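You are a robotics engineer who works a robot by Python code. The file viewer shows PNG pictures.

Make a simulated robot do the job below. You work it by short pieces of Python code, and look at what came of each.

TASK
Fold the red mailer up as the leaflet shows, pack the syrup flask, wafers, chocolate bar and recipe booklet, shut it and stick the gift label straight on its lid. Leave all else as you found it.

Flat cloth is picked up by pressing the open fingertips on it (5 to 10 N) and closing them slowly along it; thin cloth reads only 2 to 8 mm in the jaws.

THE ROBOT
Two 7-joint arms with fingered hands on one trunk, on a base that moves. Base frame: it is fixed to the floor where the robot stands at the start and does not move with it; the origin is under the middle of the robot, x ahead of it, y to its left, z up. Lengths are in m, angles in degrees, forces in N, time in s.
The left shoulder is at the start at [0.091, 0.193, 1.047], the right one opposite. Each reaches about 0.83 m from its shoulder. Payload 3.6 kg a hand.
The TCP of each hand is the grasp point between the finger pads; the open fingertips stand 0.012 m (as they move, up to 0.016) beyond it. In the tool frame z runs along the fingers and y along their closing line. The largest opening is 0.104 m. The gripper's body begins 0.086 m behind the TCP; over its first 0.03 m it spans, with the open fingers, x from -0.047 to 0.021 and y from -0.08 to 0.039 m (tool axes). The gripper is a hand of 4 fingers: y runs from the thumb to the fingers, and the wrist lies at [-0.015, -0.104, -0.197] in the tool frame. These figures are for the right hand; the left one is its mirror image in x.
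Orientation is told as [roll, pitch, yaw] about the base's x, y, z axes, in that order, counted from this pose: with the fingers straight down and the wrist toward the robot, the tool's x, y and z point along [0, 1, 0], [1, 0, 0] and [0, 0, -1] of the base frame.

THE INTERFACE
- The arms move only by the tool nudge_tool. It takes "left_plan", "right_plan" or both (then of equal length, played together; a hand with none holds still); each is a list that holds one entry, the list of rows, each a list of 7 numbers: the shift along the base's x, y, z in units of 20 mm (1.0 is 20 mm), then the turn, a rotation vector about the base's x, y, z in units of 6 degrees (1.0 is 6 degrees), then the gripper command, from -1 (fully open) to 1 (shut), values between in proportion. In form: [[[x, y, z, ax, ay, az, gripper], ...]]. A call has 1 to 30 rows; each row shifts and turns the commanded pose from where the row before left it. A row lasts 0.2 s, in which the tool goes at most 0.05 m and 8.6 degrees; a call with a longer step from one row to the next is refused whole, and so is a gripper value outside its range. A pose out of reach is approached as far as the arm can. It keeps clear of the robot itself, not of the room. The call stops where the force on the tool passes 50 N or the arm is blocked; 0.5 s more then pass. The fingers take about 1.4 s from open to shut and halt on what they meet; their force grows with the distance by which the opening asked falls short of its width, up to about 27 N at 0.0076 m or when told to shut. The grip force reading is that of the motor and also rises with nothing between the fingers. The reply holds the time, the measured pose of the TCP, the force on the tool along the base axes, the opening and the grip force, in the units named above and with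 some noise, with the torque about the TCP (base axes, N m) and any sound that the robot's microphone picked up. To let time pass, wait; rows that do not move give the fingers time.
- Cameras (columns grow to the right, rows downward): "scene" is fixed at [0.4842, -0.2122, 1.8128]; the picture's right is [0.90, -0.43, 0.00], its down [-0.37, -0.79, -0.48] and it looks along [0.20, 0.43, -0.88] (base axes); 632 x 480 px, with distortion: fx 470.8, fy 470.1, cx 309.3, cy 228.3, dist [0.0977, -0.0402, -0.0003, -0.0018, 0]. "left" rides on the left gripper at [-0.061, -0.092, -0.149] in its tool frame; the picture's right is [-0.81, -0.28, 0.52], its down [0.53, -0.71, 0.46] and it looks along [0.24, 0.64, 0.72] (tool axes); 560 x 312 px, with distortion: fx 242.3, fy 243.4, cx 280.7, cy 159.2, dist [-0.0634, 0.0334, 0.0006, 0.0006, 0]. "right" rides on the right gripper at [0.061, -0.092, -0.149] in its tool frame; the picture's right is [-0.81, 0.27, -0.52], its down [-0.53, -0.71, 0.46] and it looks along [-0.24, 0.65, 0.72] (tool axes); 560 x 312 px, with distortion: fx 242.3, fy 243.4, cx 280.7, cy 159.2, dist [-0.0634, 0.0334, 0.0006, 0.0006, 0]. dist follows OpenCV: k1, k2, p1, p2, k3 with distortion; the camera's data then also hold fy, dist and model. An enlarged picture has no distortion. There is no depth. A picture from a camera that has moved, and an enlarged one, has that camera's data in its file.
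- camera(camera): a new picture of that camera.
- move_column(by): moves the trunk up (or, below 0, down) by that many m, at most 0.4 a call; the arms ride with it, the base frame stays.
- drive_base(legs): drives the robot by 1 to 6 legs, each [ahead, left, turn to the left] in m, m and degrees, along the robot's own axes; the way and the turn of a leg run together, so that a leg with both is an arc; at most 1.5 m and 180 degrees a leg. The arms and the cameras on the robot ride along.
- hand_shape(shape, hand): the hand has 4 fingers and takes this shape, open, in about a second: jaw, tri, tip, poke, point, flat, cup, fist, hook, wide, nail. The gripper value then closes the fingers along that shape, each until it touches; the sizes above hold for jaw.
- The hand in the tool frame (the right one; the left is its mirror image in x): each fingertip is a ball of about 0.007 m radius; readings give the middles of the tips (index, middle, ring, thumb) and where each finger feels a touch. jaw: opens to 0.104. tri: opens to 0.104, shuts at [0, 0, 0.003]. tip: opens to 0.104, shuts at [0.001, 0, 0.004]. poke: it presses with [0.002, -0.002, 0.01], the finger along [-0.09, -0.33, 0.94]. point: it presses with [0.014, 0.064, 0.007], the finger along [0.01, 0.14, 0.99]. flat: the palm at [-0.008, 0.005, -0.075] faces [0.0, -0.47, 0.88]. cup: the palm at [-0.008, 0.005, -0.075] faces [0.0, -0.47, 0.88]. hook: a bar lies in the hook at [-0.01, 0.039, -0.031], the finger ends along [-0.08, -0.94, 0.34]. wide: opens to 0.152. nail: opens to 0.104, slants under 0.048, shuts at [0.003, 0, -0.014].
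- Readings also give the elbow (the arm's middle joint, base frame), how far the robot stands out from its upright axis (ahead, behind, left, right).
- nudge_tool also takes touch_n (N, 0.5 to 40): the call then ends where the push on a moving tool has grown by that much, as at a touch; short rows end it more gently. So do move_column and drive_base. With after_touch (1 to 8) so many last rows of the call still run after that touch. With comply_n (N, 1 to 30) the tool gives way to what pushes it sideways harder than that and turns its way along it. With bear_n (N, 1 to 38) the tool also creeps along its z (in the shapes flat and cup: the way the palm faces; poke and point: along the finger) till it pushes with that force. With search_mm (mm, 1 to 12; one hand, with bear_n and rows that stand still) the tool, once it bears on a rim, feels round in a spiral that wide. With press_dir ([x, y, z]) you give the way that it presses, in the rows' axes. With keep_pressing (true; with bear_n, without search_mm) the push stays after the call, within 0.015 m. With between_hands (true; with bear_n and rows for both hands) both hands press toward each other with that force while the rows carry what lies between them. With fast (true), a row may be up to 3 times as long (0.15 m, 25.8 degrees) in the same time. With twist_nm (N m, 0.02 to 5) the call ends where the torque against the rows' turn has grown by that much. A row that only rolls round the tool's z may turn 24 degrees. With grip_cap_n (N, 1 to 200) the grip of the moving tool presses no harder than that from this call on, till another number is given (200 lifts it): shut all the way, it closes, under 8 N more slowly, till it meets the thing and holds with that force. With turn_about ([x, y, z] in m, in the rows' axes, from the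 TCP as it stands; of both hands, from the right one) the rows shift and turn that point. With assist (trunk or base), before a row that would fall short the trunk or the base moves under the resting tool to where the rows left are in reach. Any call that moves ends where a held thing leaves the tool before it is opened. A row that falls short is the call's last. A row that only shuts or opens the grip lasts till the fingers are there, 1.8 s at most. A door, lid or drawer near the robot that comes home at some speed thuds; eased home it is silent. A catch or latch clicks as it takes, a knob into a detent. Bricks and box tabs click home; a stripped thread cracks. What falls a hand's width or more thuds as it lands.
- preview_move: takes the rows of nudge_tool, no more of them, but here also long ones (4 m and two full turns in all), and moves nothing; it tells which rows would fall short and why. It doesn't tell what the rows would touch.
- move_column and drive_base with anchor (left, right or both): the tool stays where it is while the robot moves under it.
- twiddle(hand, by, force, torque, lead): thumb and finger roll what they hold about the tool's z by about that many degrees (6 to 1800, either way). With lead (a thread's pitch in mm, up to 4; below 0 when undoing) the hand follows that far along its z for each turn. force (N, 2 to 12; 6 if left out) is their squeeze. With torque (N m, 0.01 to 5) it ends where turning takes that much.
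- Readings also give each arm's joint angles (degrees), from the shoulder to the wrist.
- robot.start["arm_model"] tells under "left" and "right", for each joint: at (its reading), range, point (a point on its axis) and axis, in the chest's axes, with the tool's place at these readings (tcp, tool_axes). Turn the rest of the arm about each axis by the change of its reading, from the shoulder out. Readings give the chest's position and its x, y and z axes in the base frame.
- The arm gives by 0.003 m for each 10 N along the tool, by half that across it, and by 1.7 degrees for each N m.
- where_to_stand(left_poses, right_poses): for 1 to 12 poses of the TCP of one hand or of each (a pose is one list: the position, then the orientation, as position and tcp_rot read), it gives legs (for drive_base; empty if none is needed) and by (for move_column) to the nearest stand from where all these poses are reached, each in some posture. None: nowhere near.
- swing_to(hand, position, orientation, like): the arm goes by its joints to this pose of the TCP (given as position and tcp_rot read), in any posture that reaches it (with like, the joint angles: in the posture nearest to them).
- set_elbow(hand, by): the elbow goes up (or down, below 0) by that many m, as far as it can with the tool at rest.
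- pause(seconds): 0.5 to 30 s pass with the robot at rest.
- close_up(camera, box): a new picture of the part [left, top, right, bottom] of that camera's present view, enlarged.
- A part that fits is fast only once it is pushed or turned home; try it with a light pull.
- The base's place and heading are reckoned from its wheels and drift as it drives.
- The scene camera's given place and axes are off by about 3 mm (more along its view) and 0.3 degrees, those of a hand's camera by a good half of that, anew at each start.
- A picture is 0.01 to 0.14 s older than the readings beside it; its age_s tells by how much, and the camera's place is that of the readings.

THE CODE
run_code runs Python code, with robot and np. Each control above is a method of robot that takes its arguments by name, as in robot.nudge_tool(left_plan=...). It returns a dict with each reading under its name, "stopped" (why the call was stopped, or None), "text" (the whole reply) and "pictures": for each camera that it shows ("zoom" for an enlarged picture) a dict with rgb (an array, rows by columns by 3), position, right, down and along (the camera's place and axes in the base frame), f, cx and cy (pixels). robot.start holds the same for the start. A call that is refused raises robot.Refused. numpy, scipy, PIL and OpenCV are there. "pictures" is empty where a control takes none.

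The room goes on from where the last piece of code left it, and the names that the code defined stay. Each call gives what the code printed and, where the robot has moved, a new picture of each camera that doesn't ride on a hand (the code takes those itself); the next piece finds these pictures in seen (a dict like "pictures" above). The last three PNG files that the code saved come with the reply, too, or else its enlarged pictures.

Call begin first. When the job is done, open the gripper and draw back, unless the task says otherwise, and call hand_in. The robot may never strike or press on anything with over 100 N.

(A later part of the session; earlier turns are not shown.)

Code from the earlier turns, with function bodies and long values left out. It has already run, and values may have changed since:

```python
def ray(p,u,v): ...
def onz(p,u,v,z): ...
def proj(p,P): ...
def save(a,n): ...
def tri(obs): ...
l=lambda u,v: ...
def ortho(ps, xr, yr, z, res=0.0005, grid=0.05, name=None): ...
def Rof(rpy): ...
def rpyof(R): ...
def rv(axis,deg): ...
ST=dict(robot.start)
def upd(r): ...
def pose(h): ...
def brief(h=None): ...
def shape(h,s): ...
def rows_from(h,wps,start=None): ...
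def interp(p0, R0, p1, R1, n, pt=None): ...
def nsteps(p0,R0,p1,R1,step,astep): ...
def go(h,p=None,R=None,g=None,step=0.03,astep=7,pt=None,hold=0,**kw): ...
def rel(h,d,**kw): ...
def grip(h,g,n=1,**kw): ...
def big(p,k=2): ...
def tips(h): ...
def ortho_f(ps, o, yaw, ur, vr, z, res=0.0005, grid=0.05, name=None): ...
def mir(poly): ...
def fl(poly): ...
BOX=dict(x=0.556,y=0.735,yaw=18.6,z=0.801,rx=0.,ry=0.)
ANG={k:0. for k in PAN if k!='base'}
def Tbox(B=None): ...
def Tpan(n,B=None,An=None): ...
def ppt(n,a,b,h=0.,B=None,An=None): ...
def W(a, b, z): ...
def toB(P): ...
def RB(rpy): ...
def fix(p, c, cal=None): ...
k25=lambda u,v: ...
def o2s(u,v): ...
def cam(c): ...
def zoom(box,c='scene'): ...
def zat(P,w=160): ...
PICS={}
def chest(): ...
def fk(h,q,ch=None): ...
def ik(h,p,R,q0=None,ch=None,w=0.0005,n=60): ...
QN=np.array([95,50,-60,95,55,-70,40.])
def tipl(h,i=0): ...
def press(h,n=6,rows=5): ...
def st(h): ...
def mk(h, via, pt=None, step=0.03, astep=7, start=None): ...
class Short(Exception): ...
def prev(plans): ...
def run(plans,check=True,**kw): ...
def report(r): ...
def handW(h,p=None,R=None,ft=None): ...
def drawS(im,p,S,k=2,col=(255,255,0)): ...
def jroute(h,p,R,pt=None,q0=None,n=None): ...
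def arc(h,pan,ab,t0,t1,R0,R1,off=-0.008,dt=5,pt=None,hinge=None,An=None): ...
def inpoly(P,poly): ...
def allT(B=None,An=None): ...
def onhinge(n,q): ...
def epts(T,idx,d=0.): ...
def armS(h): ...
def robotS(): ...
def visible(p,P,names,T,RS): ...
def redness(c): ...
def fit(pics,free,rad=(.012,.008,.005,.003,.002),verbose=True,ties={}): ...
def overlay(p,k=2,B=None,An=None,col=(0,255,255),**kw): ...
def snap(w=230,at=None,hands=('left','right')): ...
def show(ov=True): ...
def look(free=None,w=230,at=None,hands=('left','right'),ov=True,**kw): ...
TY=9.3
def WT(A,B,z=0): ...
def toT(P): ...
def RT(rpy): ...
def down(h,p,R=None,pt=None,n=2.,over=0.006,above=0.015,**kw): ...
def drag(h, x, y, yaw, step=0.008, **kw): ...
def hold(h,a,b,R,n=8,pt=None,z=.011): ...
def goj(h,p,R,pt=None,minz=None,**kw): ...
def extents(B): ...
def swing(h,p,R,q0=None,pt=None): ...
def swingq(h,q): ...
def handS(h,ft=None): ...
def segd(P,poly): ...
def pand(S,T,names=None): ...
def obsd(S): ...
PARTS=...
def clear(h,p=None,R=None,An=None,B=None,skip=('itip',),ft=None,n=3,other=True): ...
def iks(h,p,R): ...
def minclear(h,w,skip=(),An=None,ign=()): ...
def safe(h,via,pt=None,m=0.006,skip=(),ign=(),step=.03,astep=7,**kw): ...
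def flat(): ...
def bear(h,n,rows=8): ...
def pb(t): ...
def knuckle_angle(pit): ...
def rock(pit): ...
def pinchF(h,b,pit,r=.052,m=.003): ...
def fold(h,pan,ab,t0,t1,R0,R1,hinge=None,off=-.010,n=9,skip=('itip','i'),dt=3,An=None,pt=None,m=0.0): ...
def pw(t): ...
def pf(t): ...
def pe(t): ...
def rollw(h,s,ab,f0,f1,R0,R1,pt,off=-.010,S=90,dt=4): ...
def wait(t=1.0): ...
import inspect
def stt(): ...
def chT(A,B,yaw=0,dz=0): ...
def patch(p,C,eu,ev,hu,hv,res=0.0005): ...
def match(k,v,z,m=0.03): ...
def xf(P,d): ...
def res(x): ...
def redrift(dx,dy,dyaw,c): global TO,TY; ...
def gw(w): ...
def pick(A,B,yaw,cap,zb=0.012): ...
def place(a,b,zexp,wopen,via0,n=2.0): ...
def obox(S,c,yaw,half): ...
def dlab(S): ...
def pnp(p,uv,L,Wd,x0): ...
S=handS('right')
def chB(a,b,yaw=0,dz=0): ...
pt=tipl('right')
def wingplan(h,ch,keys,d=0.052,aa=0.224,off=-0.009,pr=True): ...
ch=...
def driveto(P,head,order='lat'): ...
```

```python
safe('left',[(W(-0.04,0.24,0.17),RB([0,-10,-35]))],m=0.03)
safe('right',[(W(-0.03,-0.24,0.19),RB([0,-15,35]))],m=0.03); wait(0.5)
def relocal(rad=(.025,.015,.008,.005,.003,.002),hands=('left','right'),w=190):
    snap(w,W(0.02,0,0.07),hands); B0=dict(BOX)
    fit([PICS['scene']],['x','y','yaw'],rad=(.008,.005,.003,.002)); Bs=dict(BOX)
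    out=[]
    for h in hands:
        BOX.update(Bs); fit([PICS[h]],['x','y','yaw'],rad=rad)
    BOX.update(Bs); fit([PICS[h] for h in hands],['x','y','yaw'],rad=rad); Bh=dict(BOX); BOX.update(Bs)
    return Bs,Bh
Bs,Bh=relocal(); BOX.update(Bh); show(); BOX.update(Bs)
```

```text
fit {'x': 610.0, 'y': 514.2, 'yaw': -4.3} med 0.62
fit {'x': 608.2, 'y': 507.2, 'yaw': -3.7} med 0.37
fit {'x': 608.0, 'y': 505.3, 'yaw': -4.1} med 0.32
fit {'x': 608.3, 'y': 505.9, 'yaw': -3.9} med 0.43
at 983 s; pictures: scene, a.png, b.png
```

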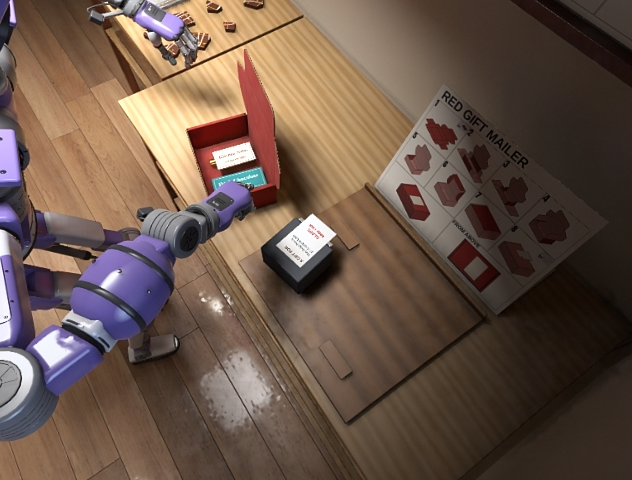

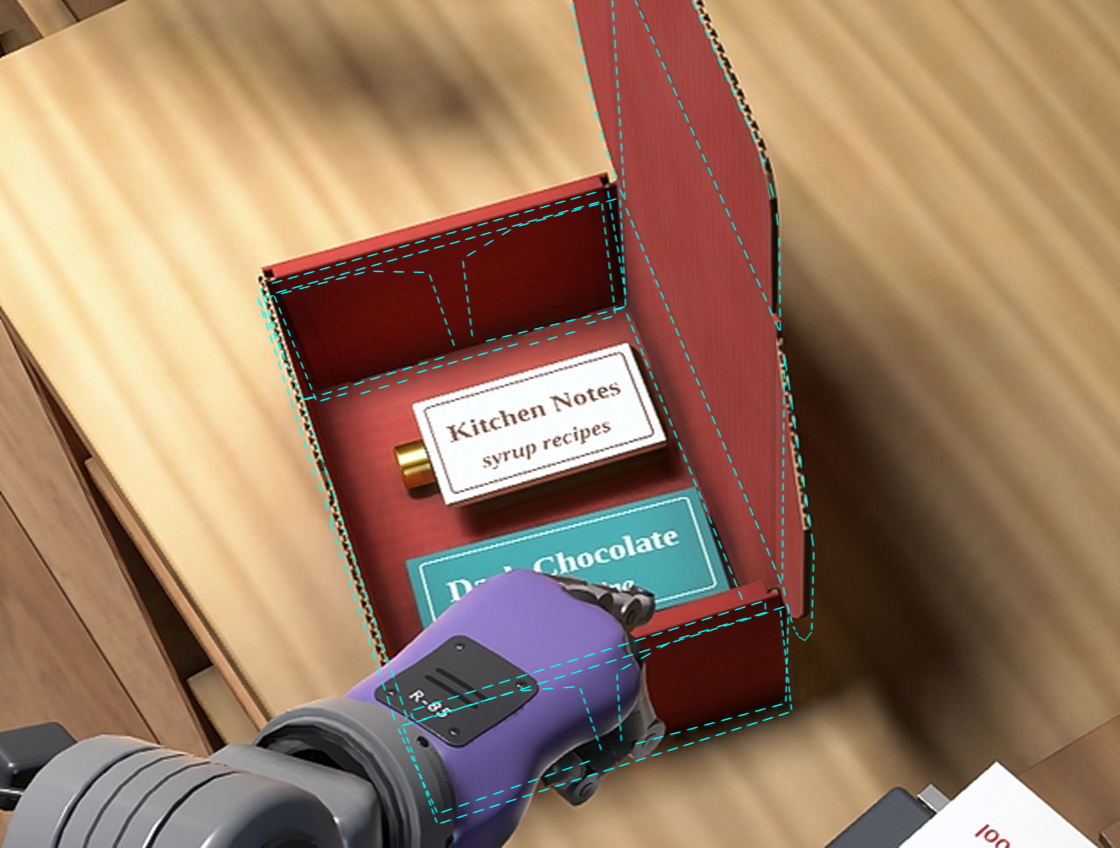

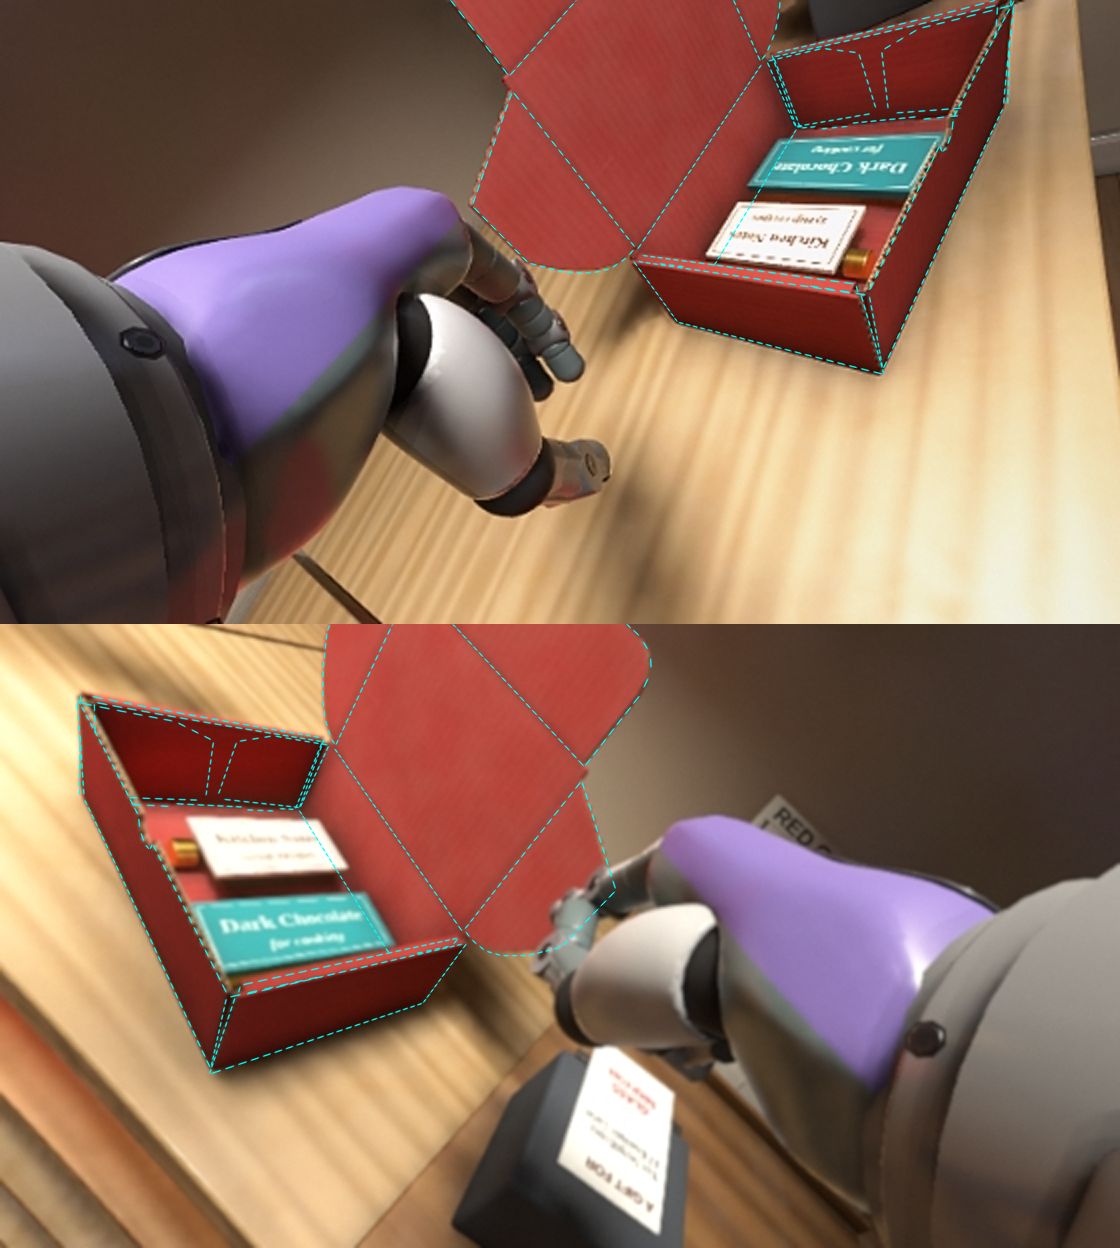

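```python
redrift(Bh['x']-Bs['x'],Bh['y']-Bs['y'],0.3,[Bs['x'],Bs['y']]); print(BOX)
RL=RB([0,0,-90])
safe('left',[(W(-0.028,0.115,0.125),RL)],m=0.008)
r=safe('left',[(W(-0.028,0.115,0.054),RL)],m=0.002,step=0.006,touch_n=3)
grip('left',0.7,1); r=grip('left',1.0,2,grip_cap_n=18); brief('left'); print(r.get('left_touch'))
```

```text
{'x': np.float64(0.6082617023338696), 'y': np.float64(0.5058898575030985), 'yaw': np.float64(-4.026028395086733), 'z': 0.801, 'rx': 0, 'ry': 0}
L p [0.5843, 0.6228, 0.8533] r [-0.1, -0.1, -94.2] F [-0.2, -1.6, 1.2] T [0.01, 0.01, -0.02] w 0.0044 gf 17.7 q [79.1, 53.9, -68.6, 109.5, 92.5, -59.9, -45.7]
[[-0.0075, 0.0029, 0.0032], [0.0116, 0.003, 0.004], [0.0273, 0.0028, -0.0002], [0.0004, -0.0079, 0.0031]]
at 992 s; pictures: scene
```

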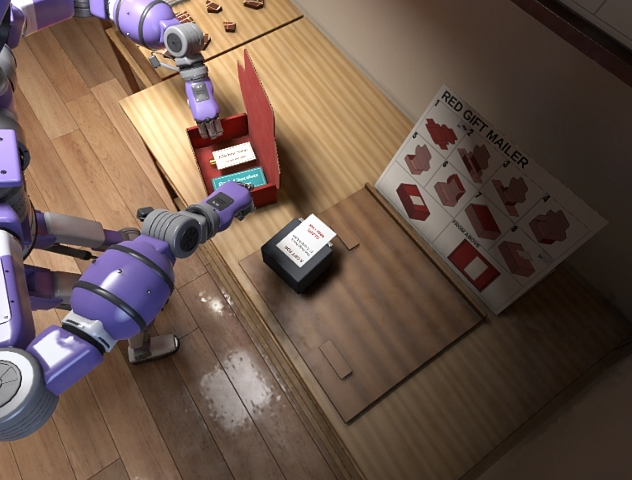

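```python
ptR=np.array([0.0124,0.0598,0.002])
R0=RB([0,-30,92])
Pb=ppt('WR',0.224,-0.159,-0.017)
via=[(W(0.03,-0.225,0.17),RB([0,-25,65])),(W(0.10,-0.215,0.155),R0),(Pb+(W(0,-0.035,0)-W(0,0,0)),R0),(Pb,R0)]
safe('right',via,pt=ptR,m=0.005); st('right')
look(['x','y','yaw','lid','WR'],w=190,at=W(0.03,-0.03,0.08))
```

```text
R tip [ 0.0909 -0.1626  0.1441] rB [ -0. -30.  92.] F_B [ 0.46  0.63 -0.3 ] q [ 91.  43. -69.  46. 141. -86. -99.] touch None
fit {'x': 608.5, 'y': 506.2, 'yaw': -3.7, 'lid': (1.2, ''), 'WR': (11.7, 78)} med 0.45
at 995 s; pictures: scene, a.png, b.png
```

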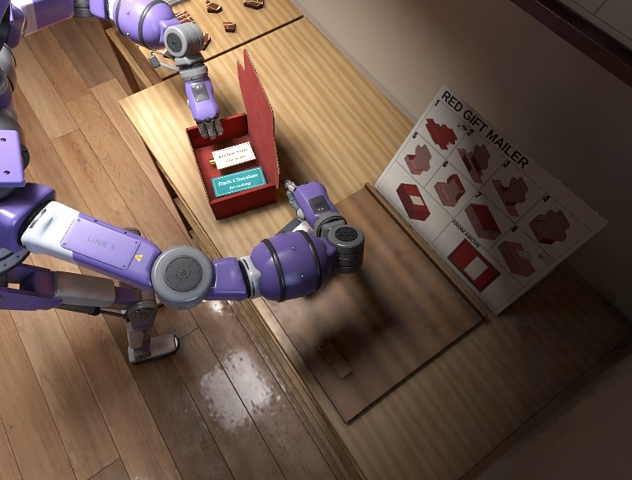

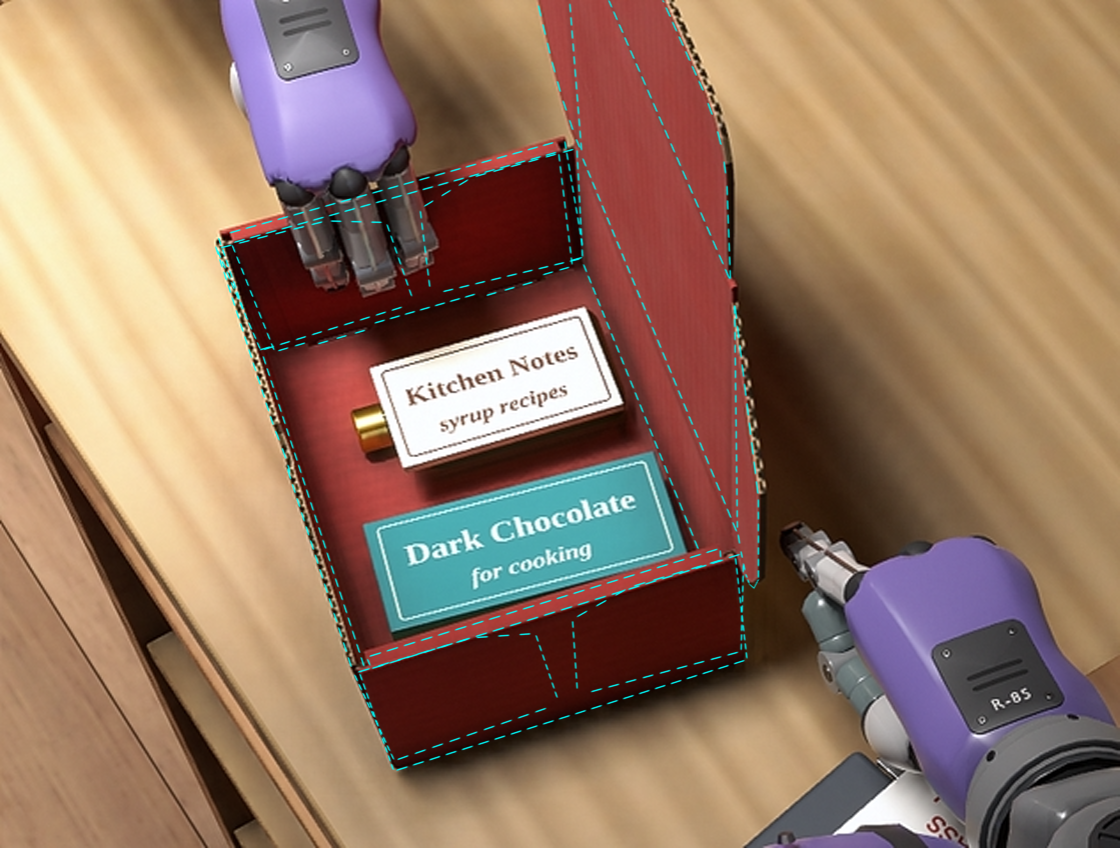

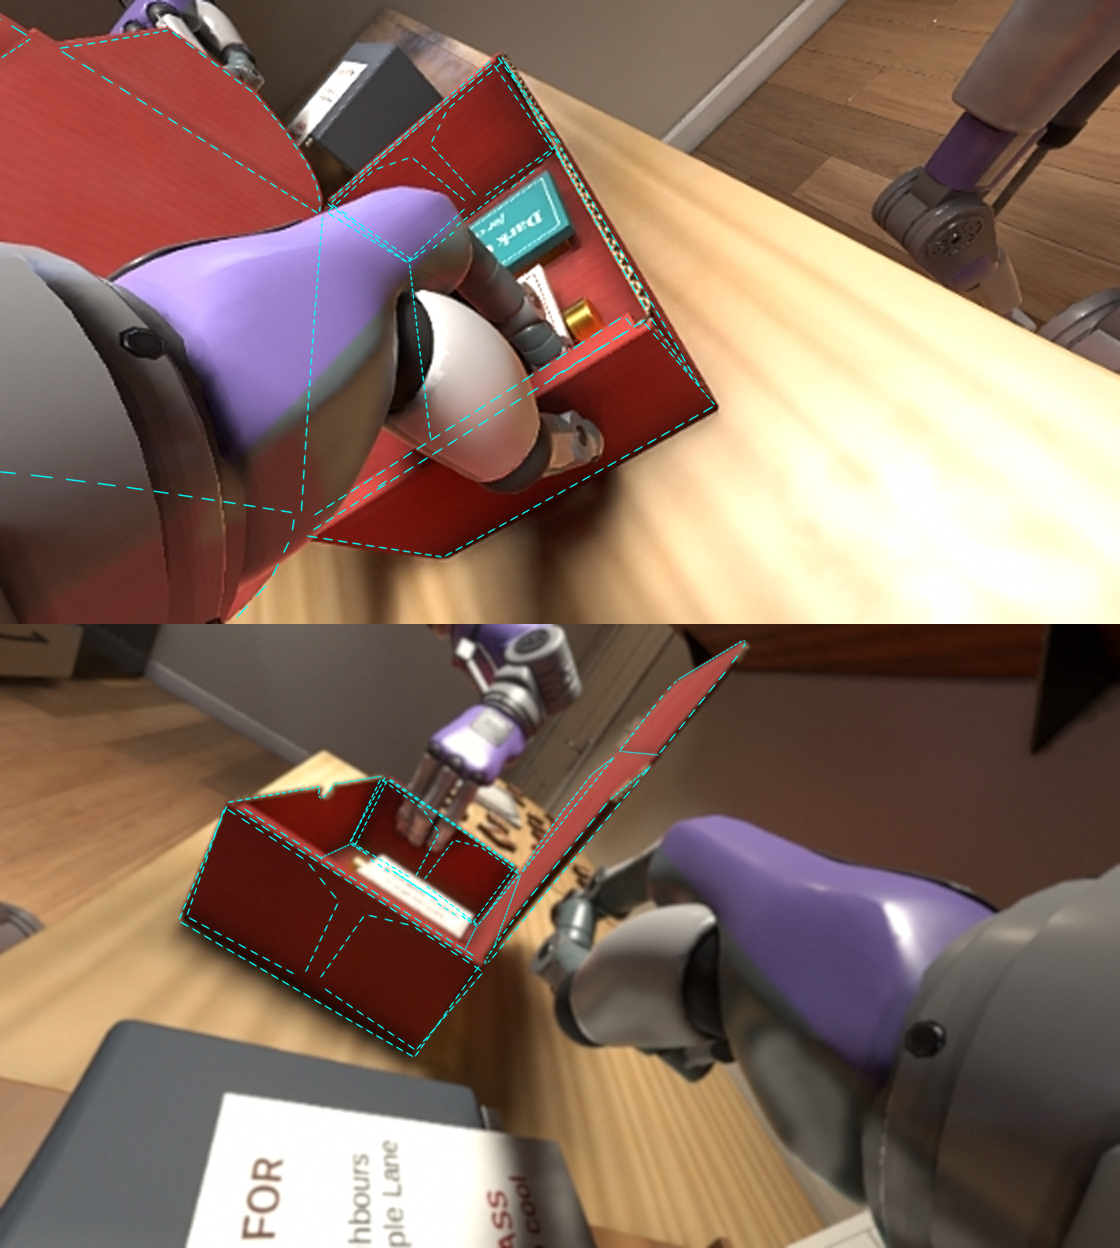

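```python
def wpath(h,keys,pt,d=0.054,aa=0.226,off=-0.009,n=5,lid0=None):
    pan='WR' if h=='right' else 'WL'; sg=-1 if h=='right' else 1; w=[]; cl=[]
    for (t0,l0,r0),(t1,l1,r1) in zip(keys[:-1],keys[1:]):
        m=max(1,int(np.ceil(abs(t1-t0)/n)))
        for i in range(1 if w else 0,m+1):
            s=i/m; An=dict(ANG,**{pan:t0+(t1-t0)*s,'lid':l0+(l1-l0)*s}); R=RB(np.array(r0)+(np.array(r1)-np.array(r0))*s)
            P=ppt(pan,aa,sg*(0.107+d),off,An=An); w.append((P-R@pt,R,None)); cl.append(minclear(h,[w[-1]],('itip','i'),An=An))
    print('clear',min(cl)); return w
w=wpath('right',[(12,1,[0,-30,92]),(30,7,[0,-30,84]),(50,12,[0,-30,76])],ptR)
r=run({'right':w},touch_n=6); st('right'); st('left')
ANG.update(WR=50,lid=12)
look(['lid','WR','x','y','yaw'],w=190,at=W(0.03,-0.03,0.1),rad=(.02,.012,.008,.005,.003,.002))
```

```text
clear (0.02, 'WR', 'ttip', 0, 1)
R tip [ 0.0414 -0.1497  0.151 ] rB [  0. -30.  76.] F_B [ 1.07 -1.03  1.2 ] q [ 78.  66. -66.  89. 146. -53. -88.] touch [[0.018, 0.0661, 0.0054], None, None, None]
L tip [-0.037   0.1087  0.0496] rB [ -0.  -0. -91.] F_B [-1.75  0.69  1.3 ] q [ 79.  54. -69. 109.  92. -60. -46.] touch [[-0.0054, 0.0016, 0.0045], [0.0111, 0.0019, 0.0038], [0.0283, 0.0029, -0.0003], [0.001, -0.0069, 0.003]]
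fit {'lid': (12.3, ''), 'WR': (36.3, 55), 'x': 601.9, 'y': 506.4, 'yaw': -5.2} med 0.56
at 999 s; pictures: scene, a.png, b.png
```

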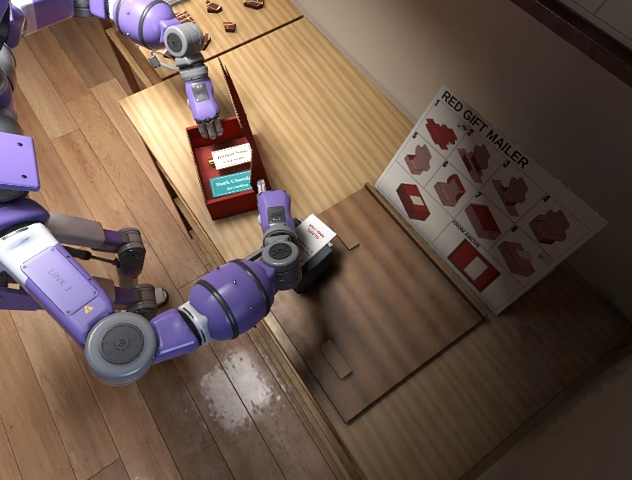

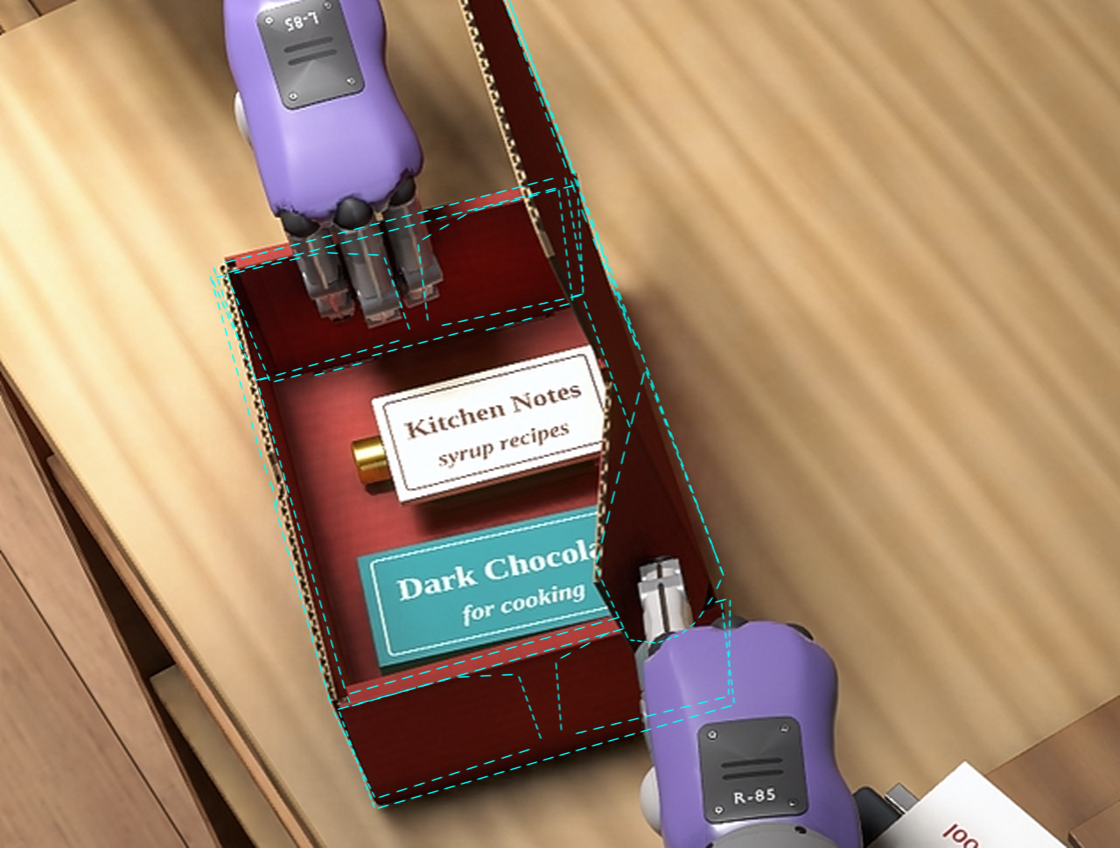

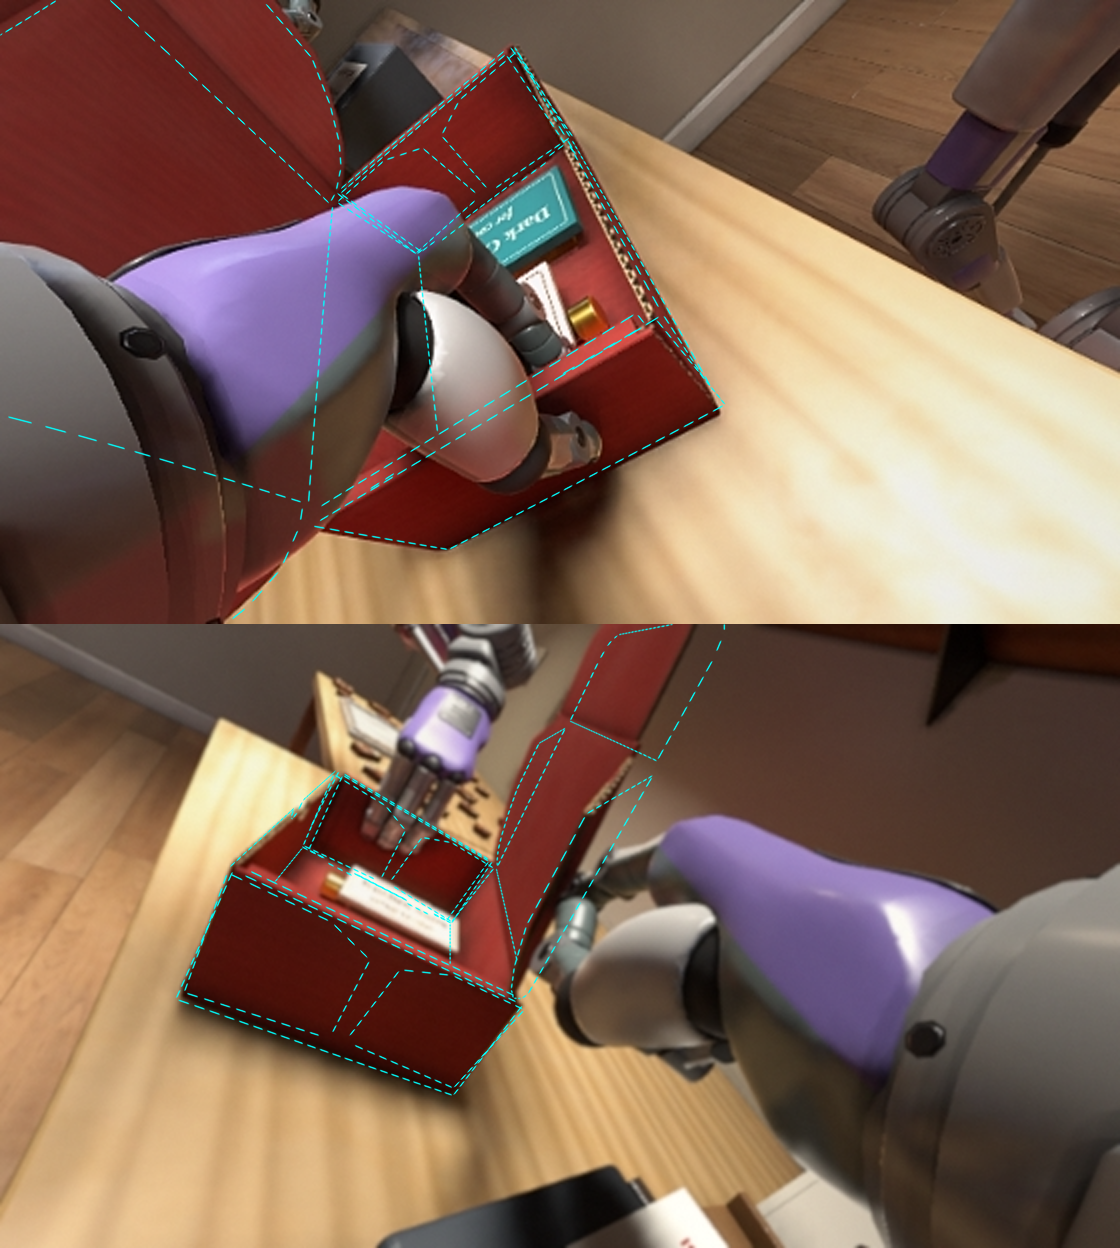

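```python
BOX.update(x=0.6065,y=0.506,yaw=-4.6); ANG.update(B=90,lid=13,WR=30)
fit(list(PICS.values()),['B','lid','WR','x','y','yaw','tuck','F'],rad=(.012,.008,.005,.003,.002,.002)); show()
print(clear('right',skip=(),n=4))
```

```text
fit {'B': (86.1, 4), 'lid': (16.0, ''), 'WR': (27.9, 50), 'x': 601.0, 'y': 505.9, 'yaw': -5.9, 'tuck': (-2.8, 38), 'F': (90.6, 151)} med 0.53
WR/itip:0 lid/itip:33 disp/th:58 label/th:58
at 999 s; pictures: a.png, b.png
```

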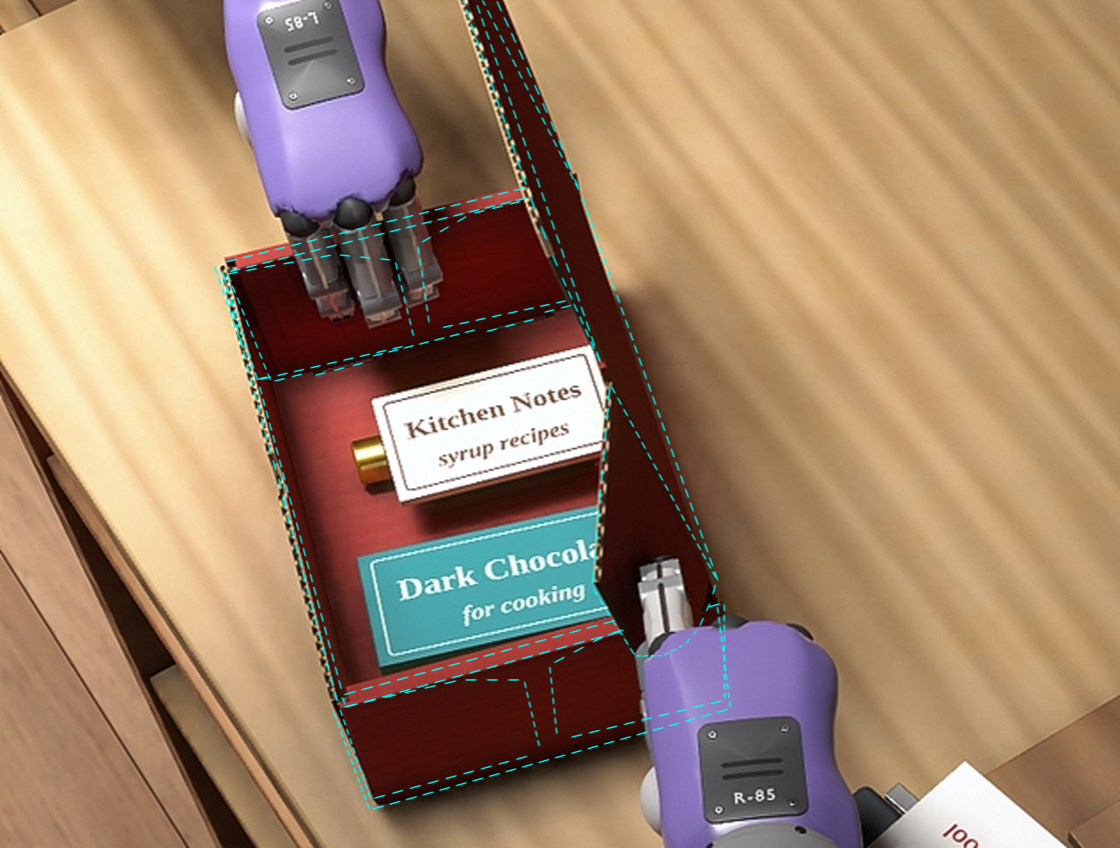

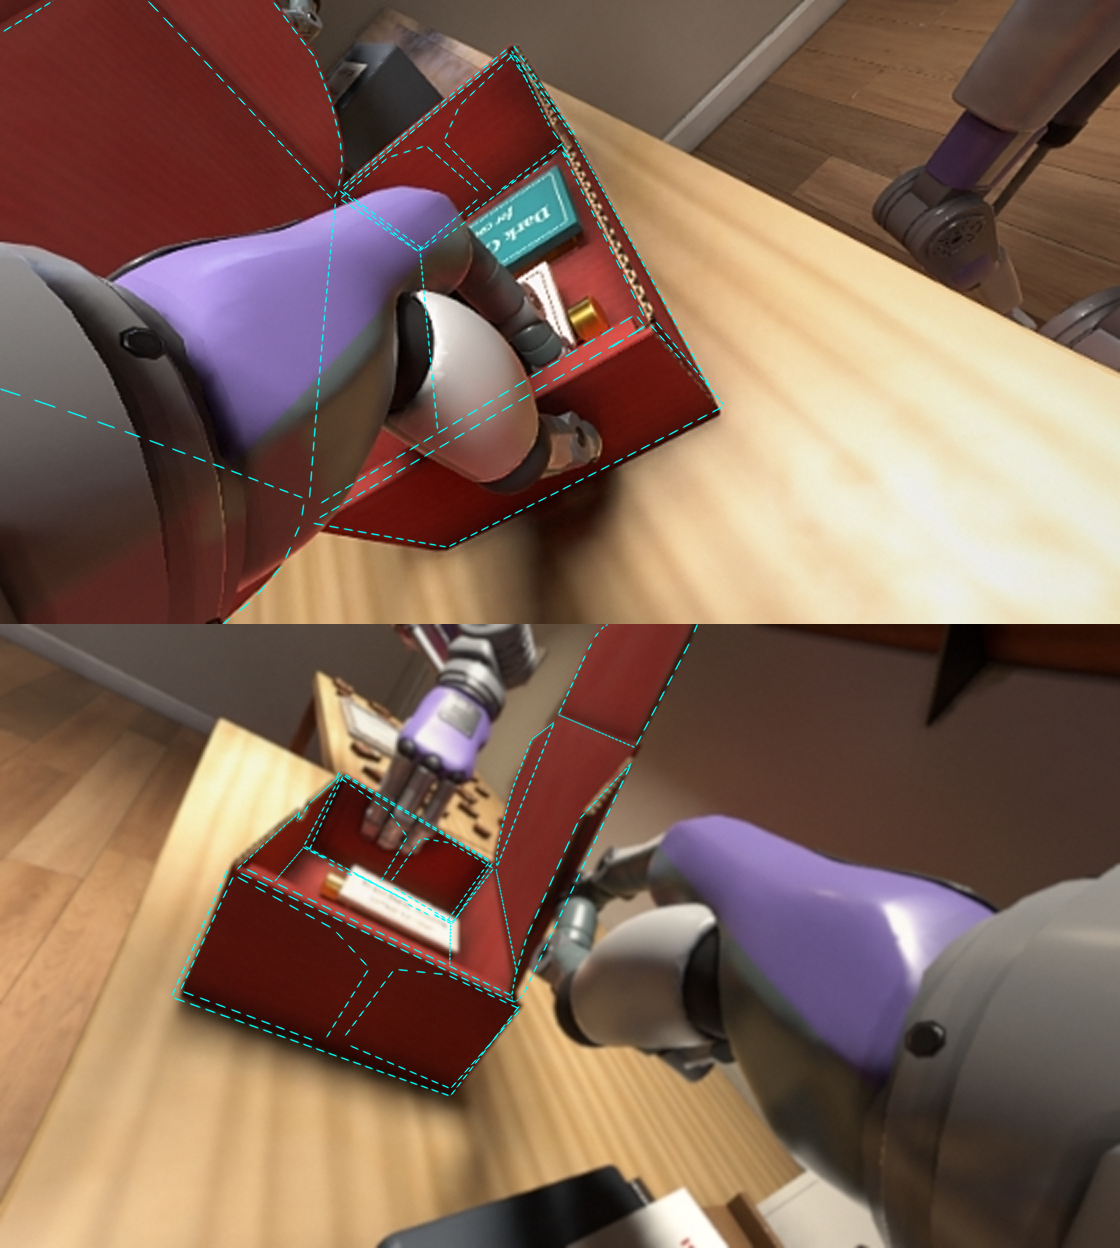

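```python
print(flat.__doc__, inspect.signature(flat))
T=Tpan('WR'); tp=tips('right')[0]; print(np.linalg.inv(T)@np.r_[tp,1])
w=wpath('right',[(24,16,[0,-30,78]),(50,16,[0,-30,72]),(75,14,[0,-30,66])],ptR,d=0.058,aa=0.228)
r=run({'right':w},touch_n=6); st('right'); st('left')
ANG.update(WR=68,lid=16)
look(['lid','WR','x','y','yaw'],w=190,at=W(0.03,-0.03,0.1),rad=(.02,.012,.008,.005,.003,.002))
```

```text
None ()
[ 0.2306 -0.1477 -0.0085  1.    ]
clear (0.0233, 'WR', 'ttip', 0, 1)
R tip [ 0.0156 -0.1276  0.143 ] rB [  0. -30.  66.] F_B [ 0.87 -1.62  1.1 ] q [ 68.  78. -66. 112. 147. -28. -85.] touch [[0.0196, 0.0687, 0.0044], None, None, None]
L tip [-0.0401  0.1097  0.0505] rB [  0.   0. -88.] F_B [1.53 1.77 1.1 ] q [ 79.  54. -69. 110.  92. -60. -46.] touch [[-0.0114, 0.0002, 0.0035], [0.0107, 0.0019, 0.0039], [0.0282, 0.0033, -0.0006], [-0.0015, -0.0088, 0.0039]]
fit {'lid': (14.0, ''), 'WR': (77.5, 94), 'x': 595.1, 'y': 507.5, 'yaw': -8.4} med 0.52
at 1002 s; pictures: scene, a.png, b.png
```

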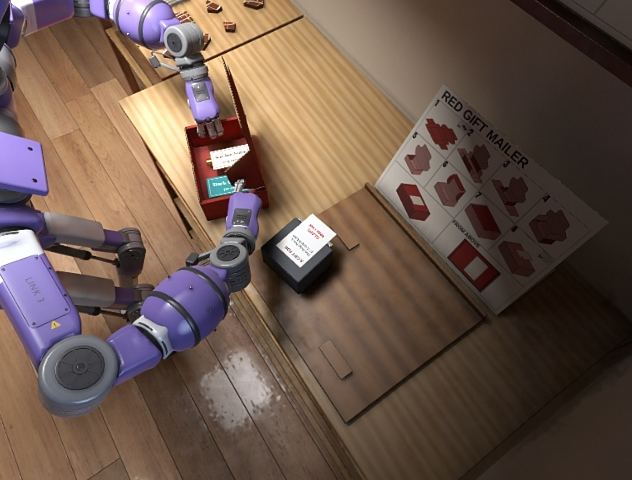

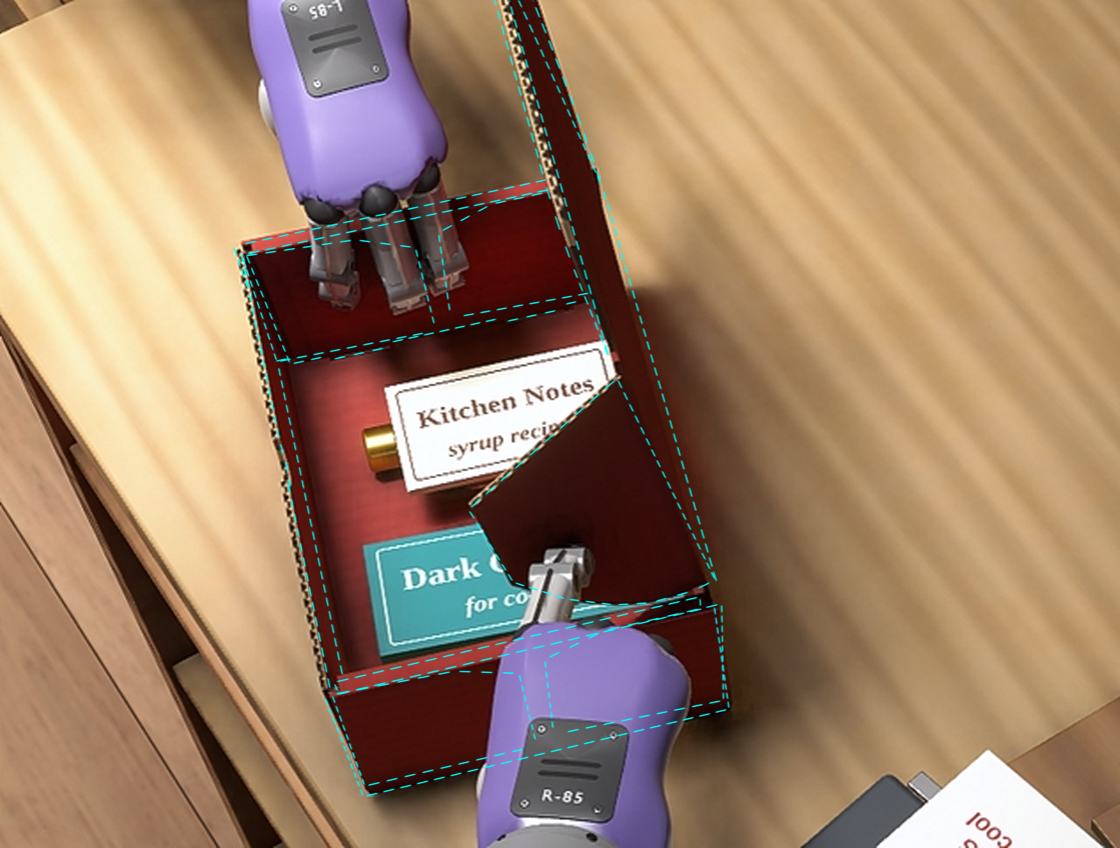

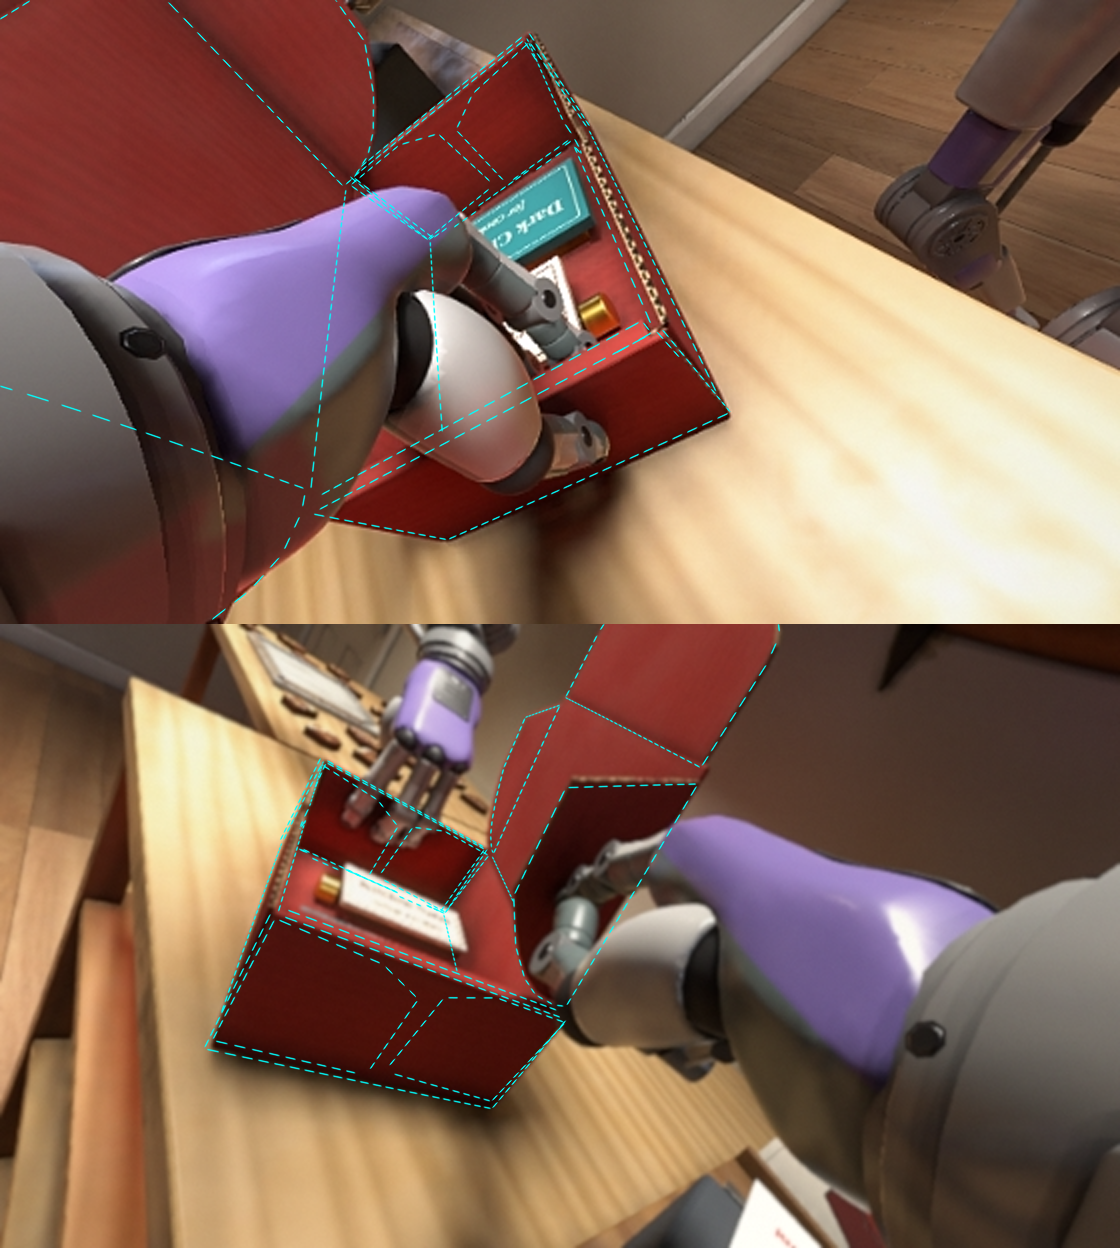

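```python
grip('left',1.0,2,grip_cap_n=26)
T=Tpan('WR'); tp=tips('right')[0]; print(np.linalg.inv(T)@np.r_[tp,1])
w=wpath('right',[(77,14,[0,-30,69]),(100,10,[0,-30,62]),(118,5,[0,-30,55])],ptR,d=0.056,aa=0.228)
r=run({'right':w},touch_n=6); st('right'); st('left')
ANG.update(WR=115,lid=5)
look(['lid','WR','x','y','yaw','B'],w=190,at=W(0.03,-0.03,0.1),rad=(.02,.012,.008,.005,.003,.002))
T=Tpan('WR'); tp=tips('right')[0]; print(np.linalg.inv(T)@np.r_[tp,1])
```

```text
[ 0.2272 -0.1525 -0.0107  1.    ]
clear (0.033, 'WR', 'ttip', 0, 1)
R tip [ 0.026  -0.0869  0.1544] rB [  0. -30.  55.] F_B [-1.1  -0.77 -0.7 ] q [ 128.   75. -136.  129.  120.    9.  -48.] touch [[0.0176, 0.0673, 0.005], None, None, None]
L tip [-0.0328  0.1064  0.0488] rB [ -0.  -0. -86.] F_B [0.89 0.84 0.3 ] q [ 79.  54. -69. 109.  92. -60. -46.] touch [[-0.0057, 0.002, 0.0039], [0.0111, 0.0023, 0.0042], [0.0283, 0.0019, 0.0007], [-0.0002, -0.0081, 0.0027]]
fit {'lid': (0.8, ''), 'WR': (115.6, 65), 'x': 605.1, 'y': 507.6, 'yaw': -5.5, 'B': (90.0, 13)} med 0.47
[ 0.2306 -0.1722 -0.0115  1.    ]
at 1006 s; pictures: scene, a.png, b.png
```

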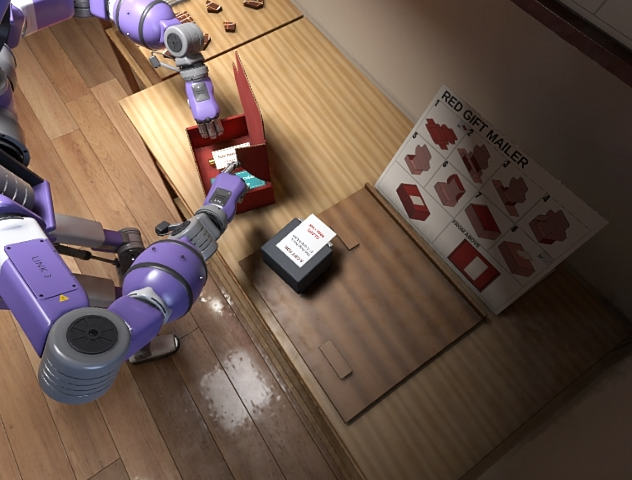

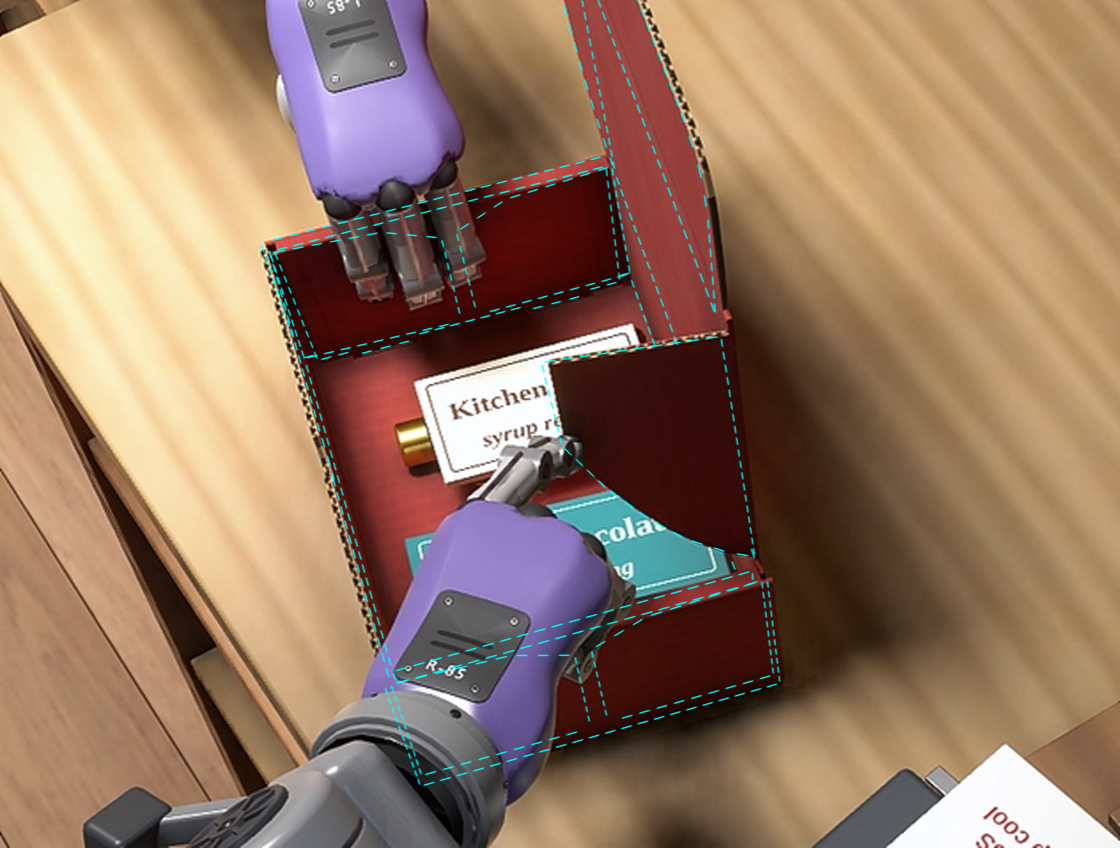

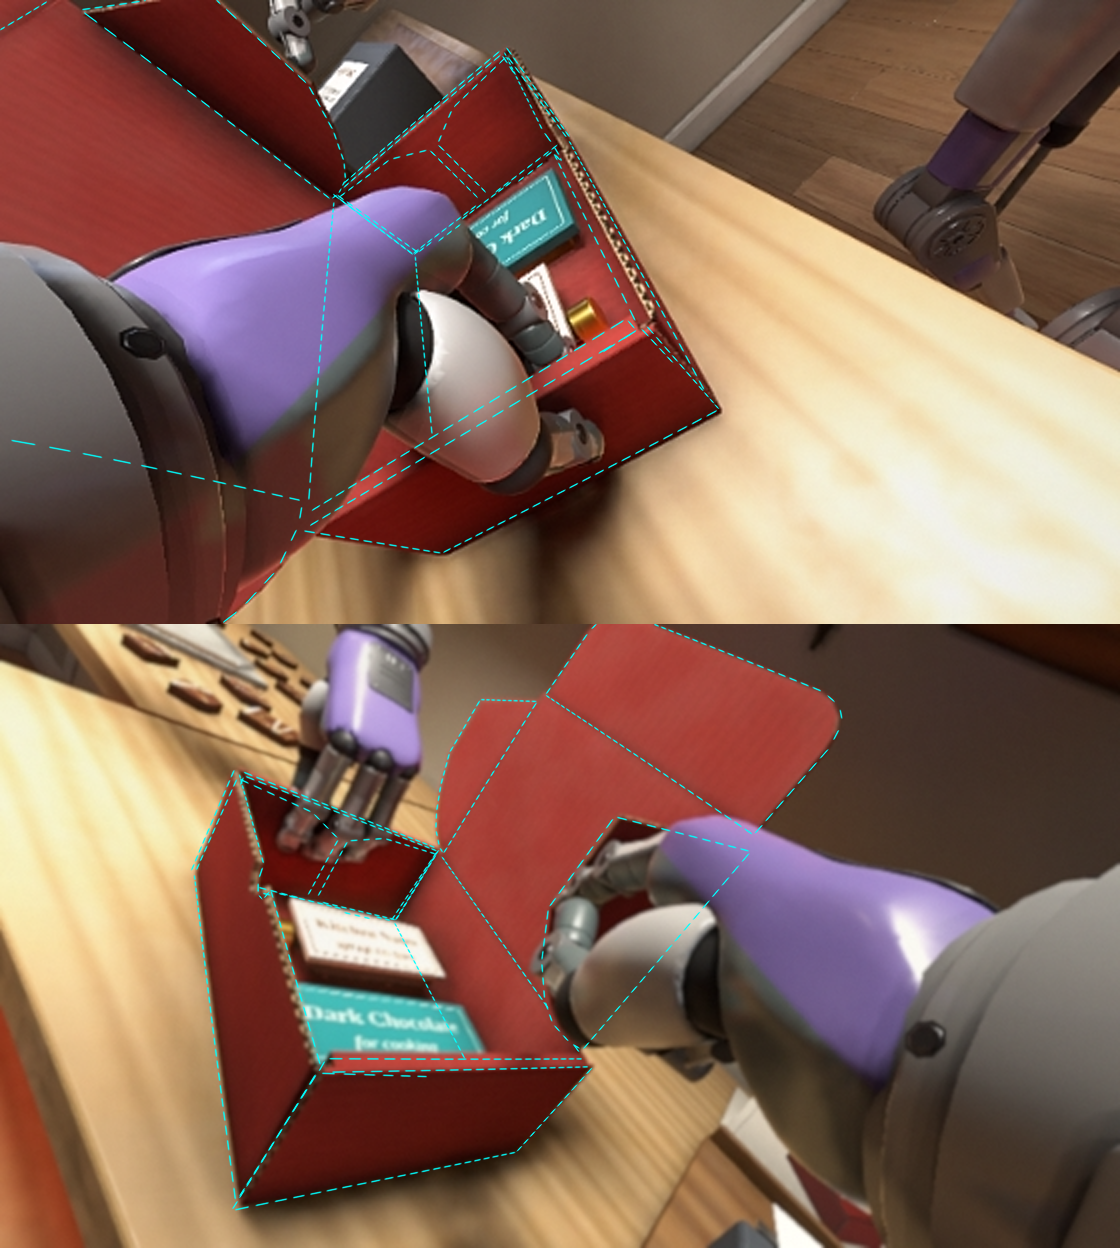

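```python
w=wpath('right',[(117,-2,[0,-30,52]),(129,-8,[0,-30,48])],ptR,d=0.056,aa=0.230,off=-0.011,n=3)
r=run({'right':w},touch_n=6); st('right')
ANG.update(WR=127,lid=-6)
look(['lid','WR','x','y','yaw','B'],w=190,at=W(0.03,-0.03,0.1),rad=(.02,.012,.008,.005,.003,.002))
T=Tpan('WR'); tp=tips('right')[0]; print(np.linalg.inv(T)@np.r_[tp,1])
```

```text
clear (0.0411, 'WR', 'ttip', 0, 1)
R tip [ 0.0374 -0.0787  0.1642] rB [ -0. -30.  48.] F_B [-0.12 -1.92 -0.8 ] q [ 135.   68. -142.  128.  135.   16.  -56.] touch [[0.0192, 0.0691, 0.0036], None, None, None]
fit {'lid': (-1.8, ''), 'WR': (122.5, 84), 'x': 614.2, 'y': 509.1, 'yaw': -1.4, 'B': (90.0, 11)} med 0.51
[ 0.2378 -0.1674 -0.0098  1.    ]
at 1008 s; pictures: scene, a.png, b.png
```

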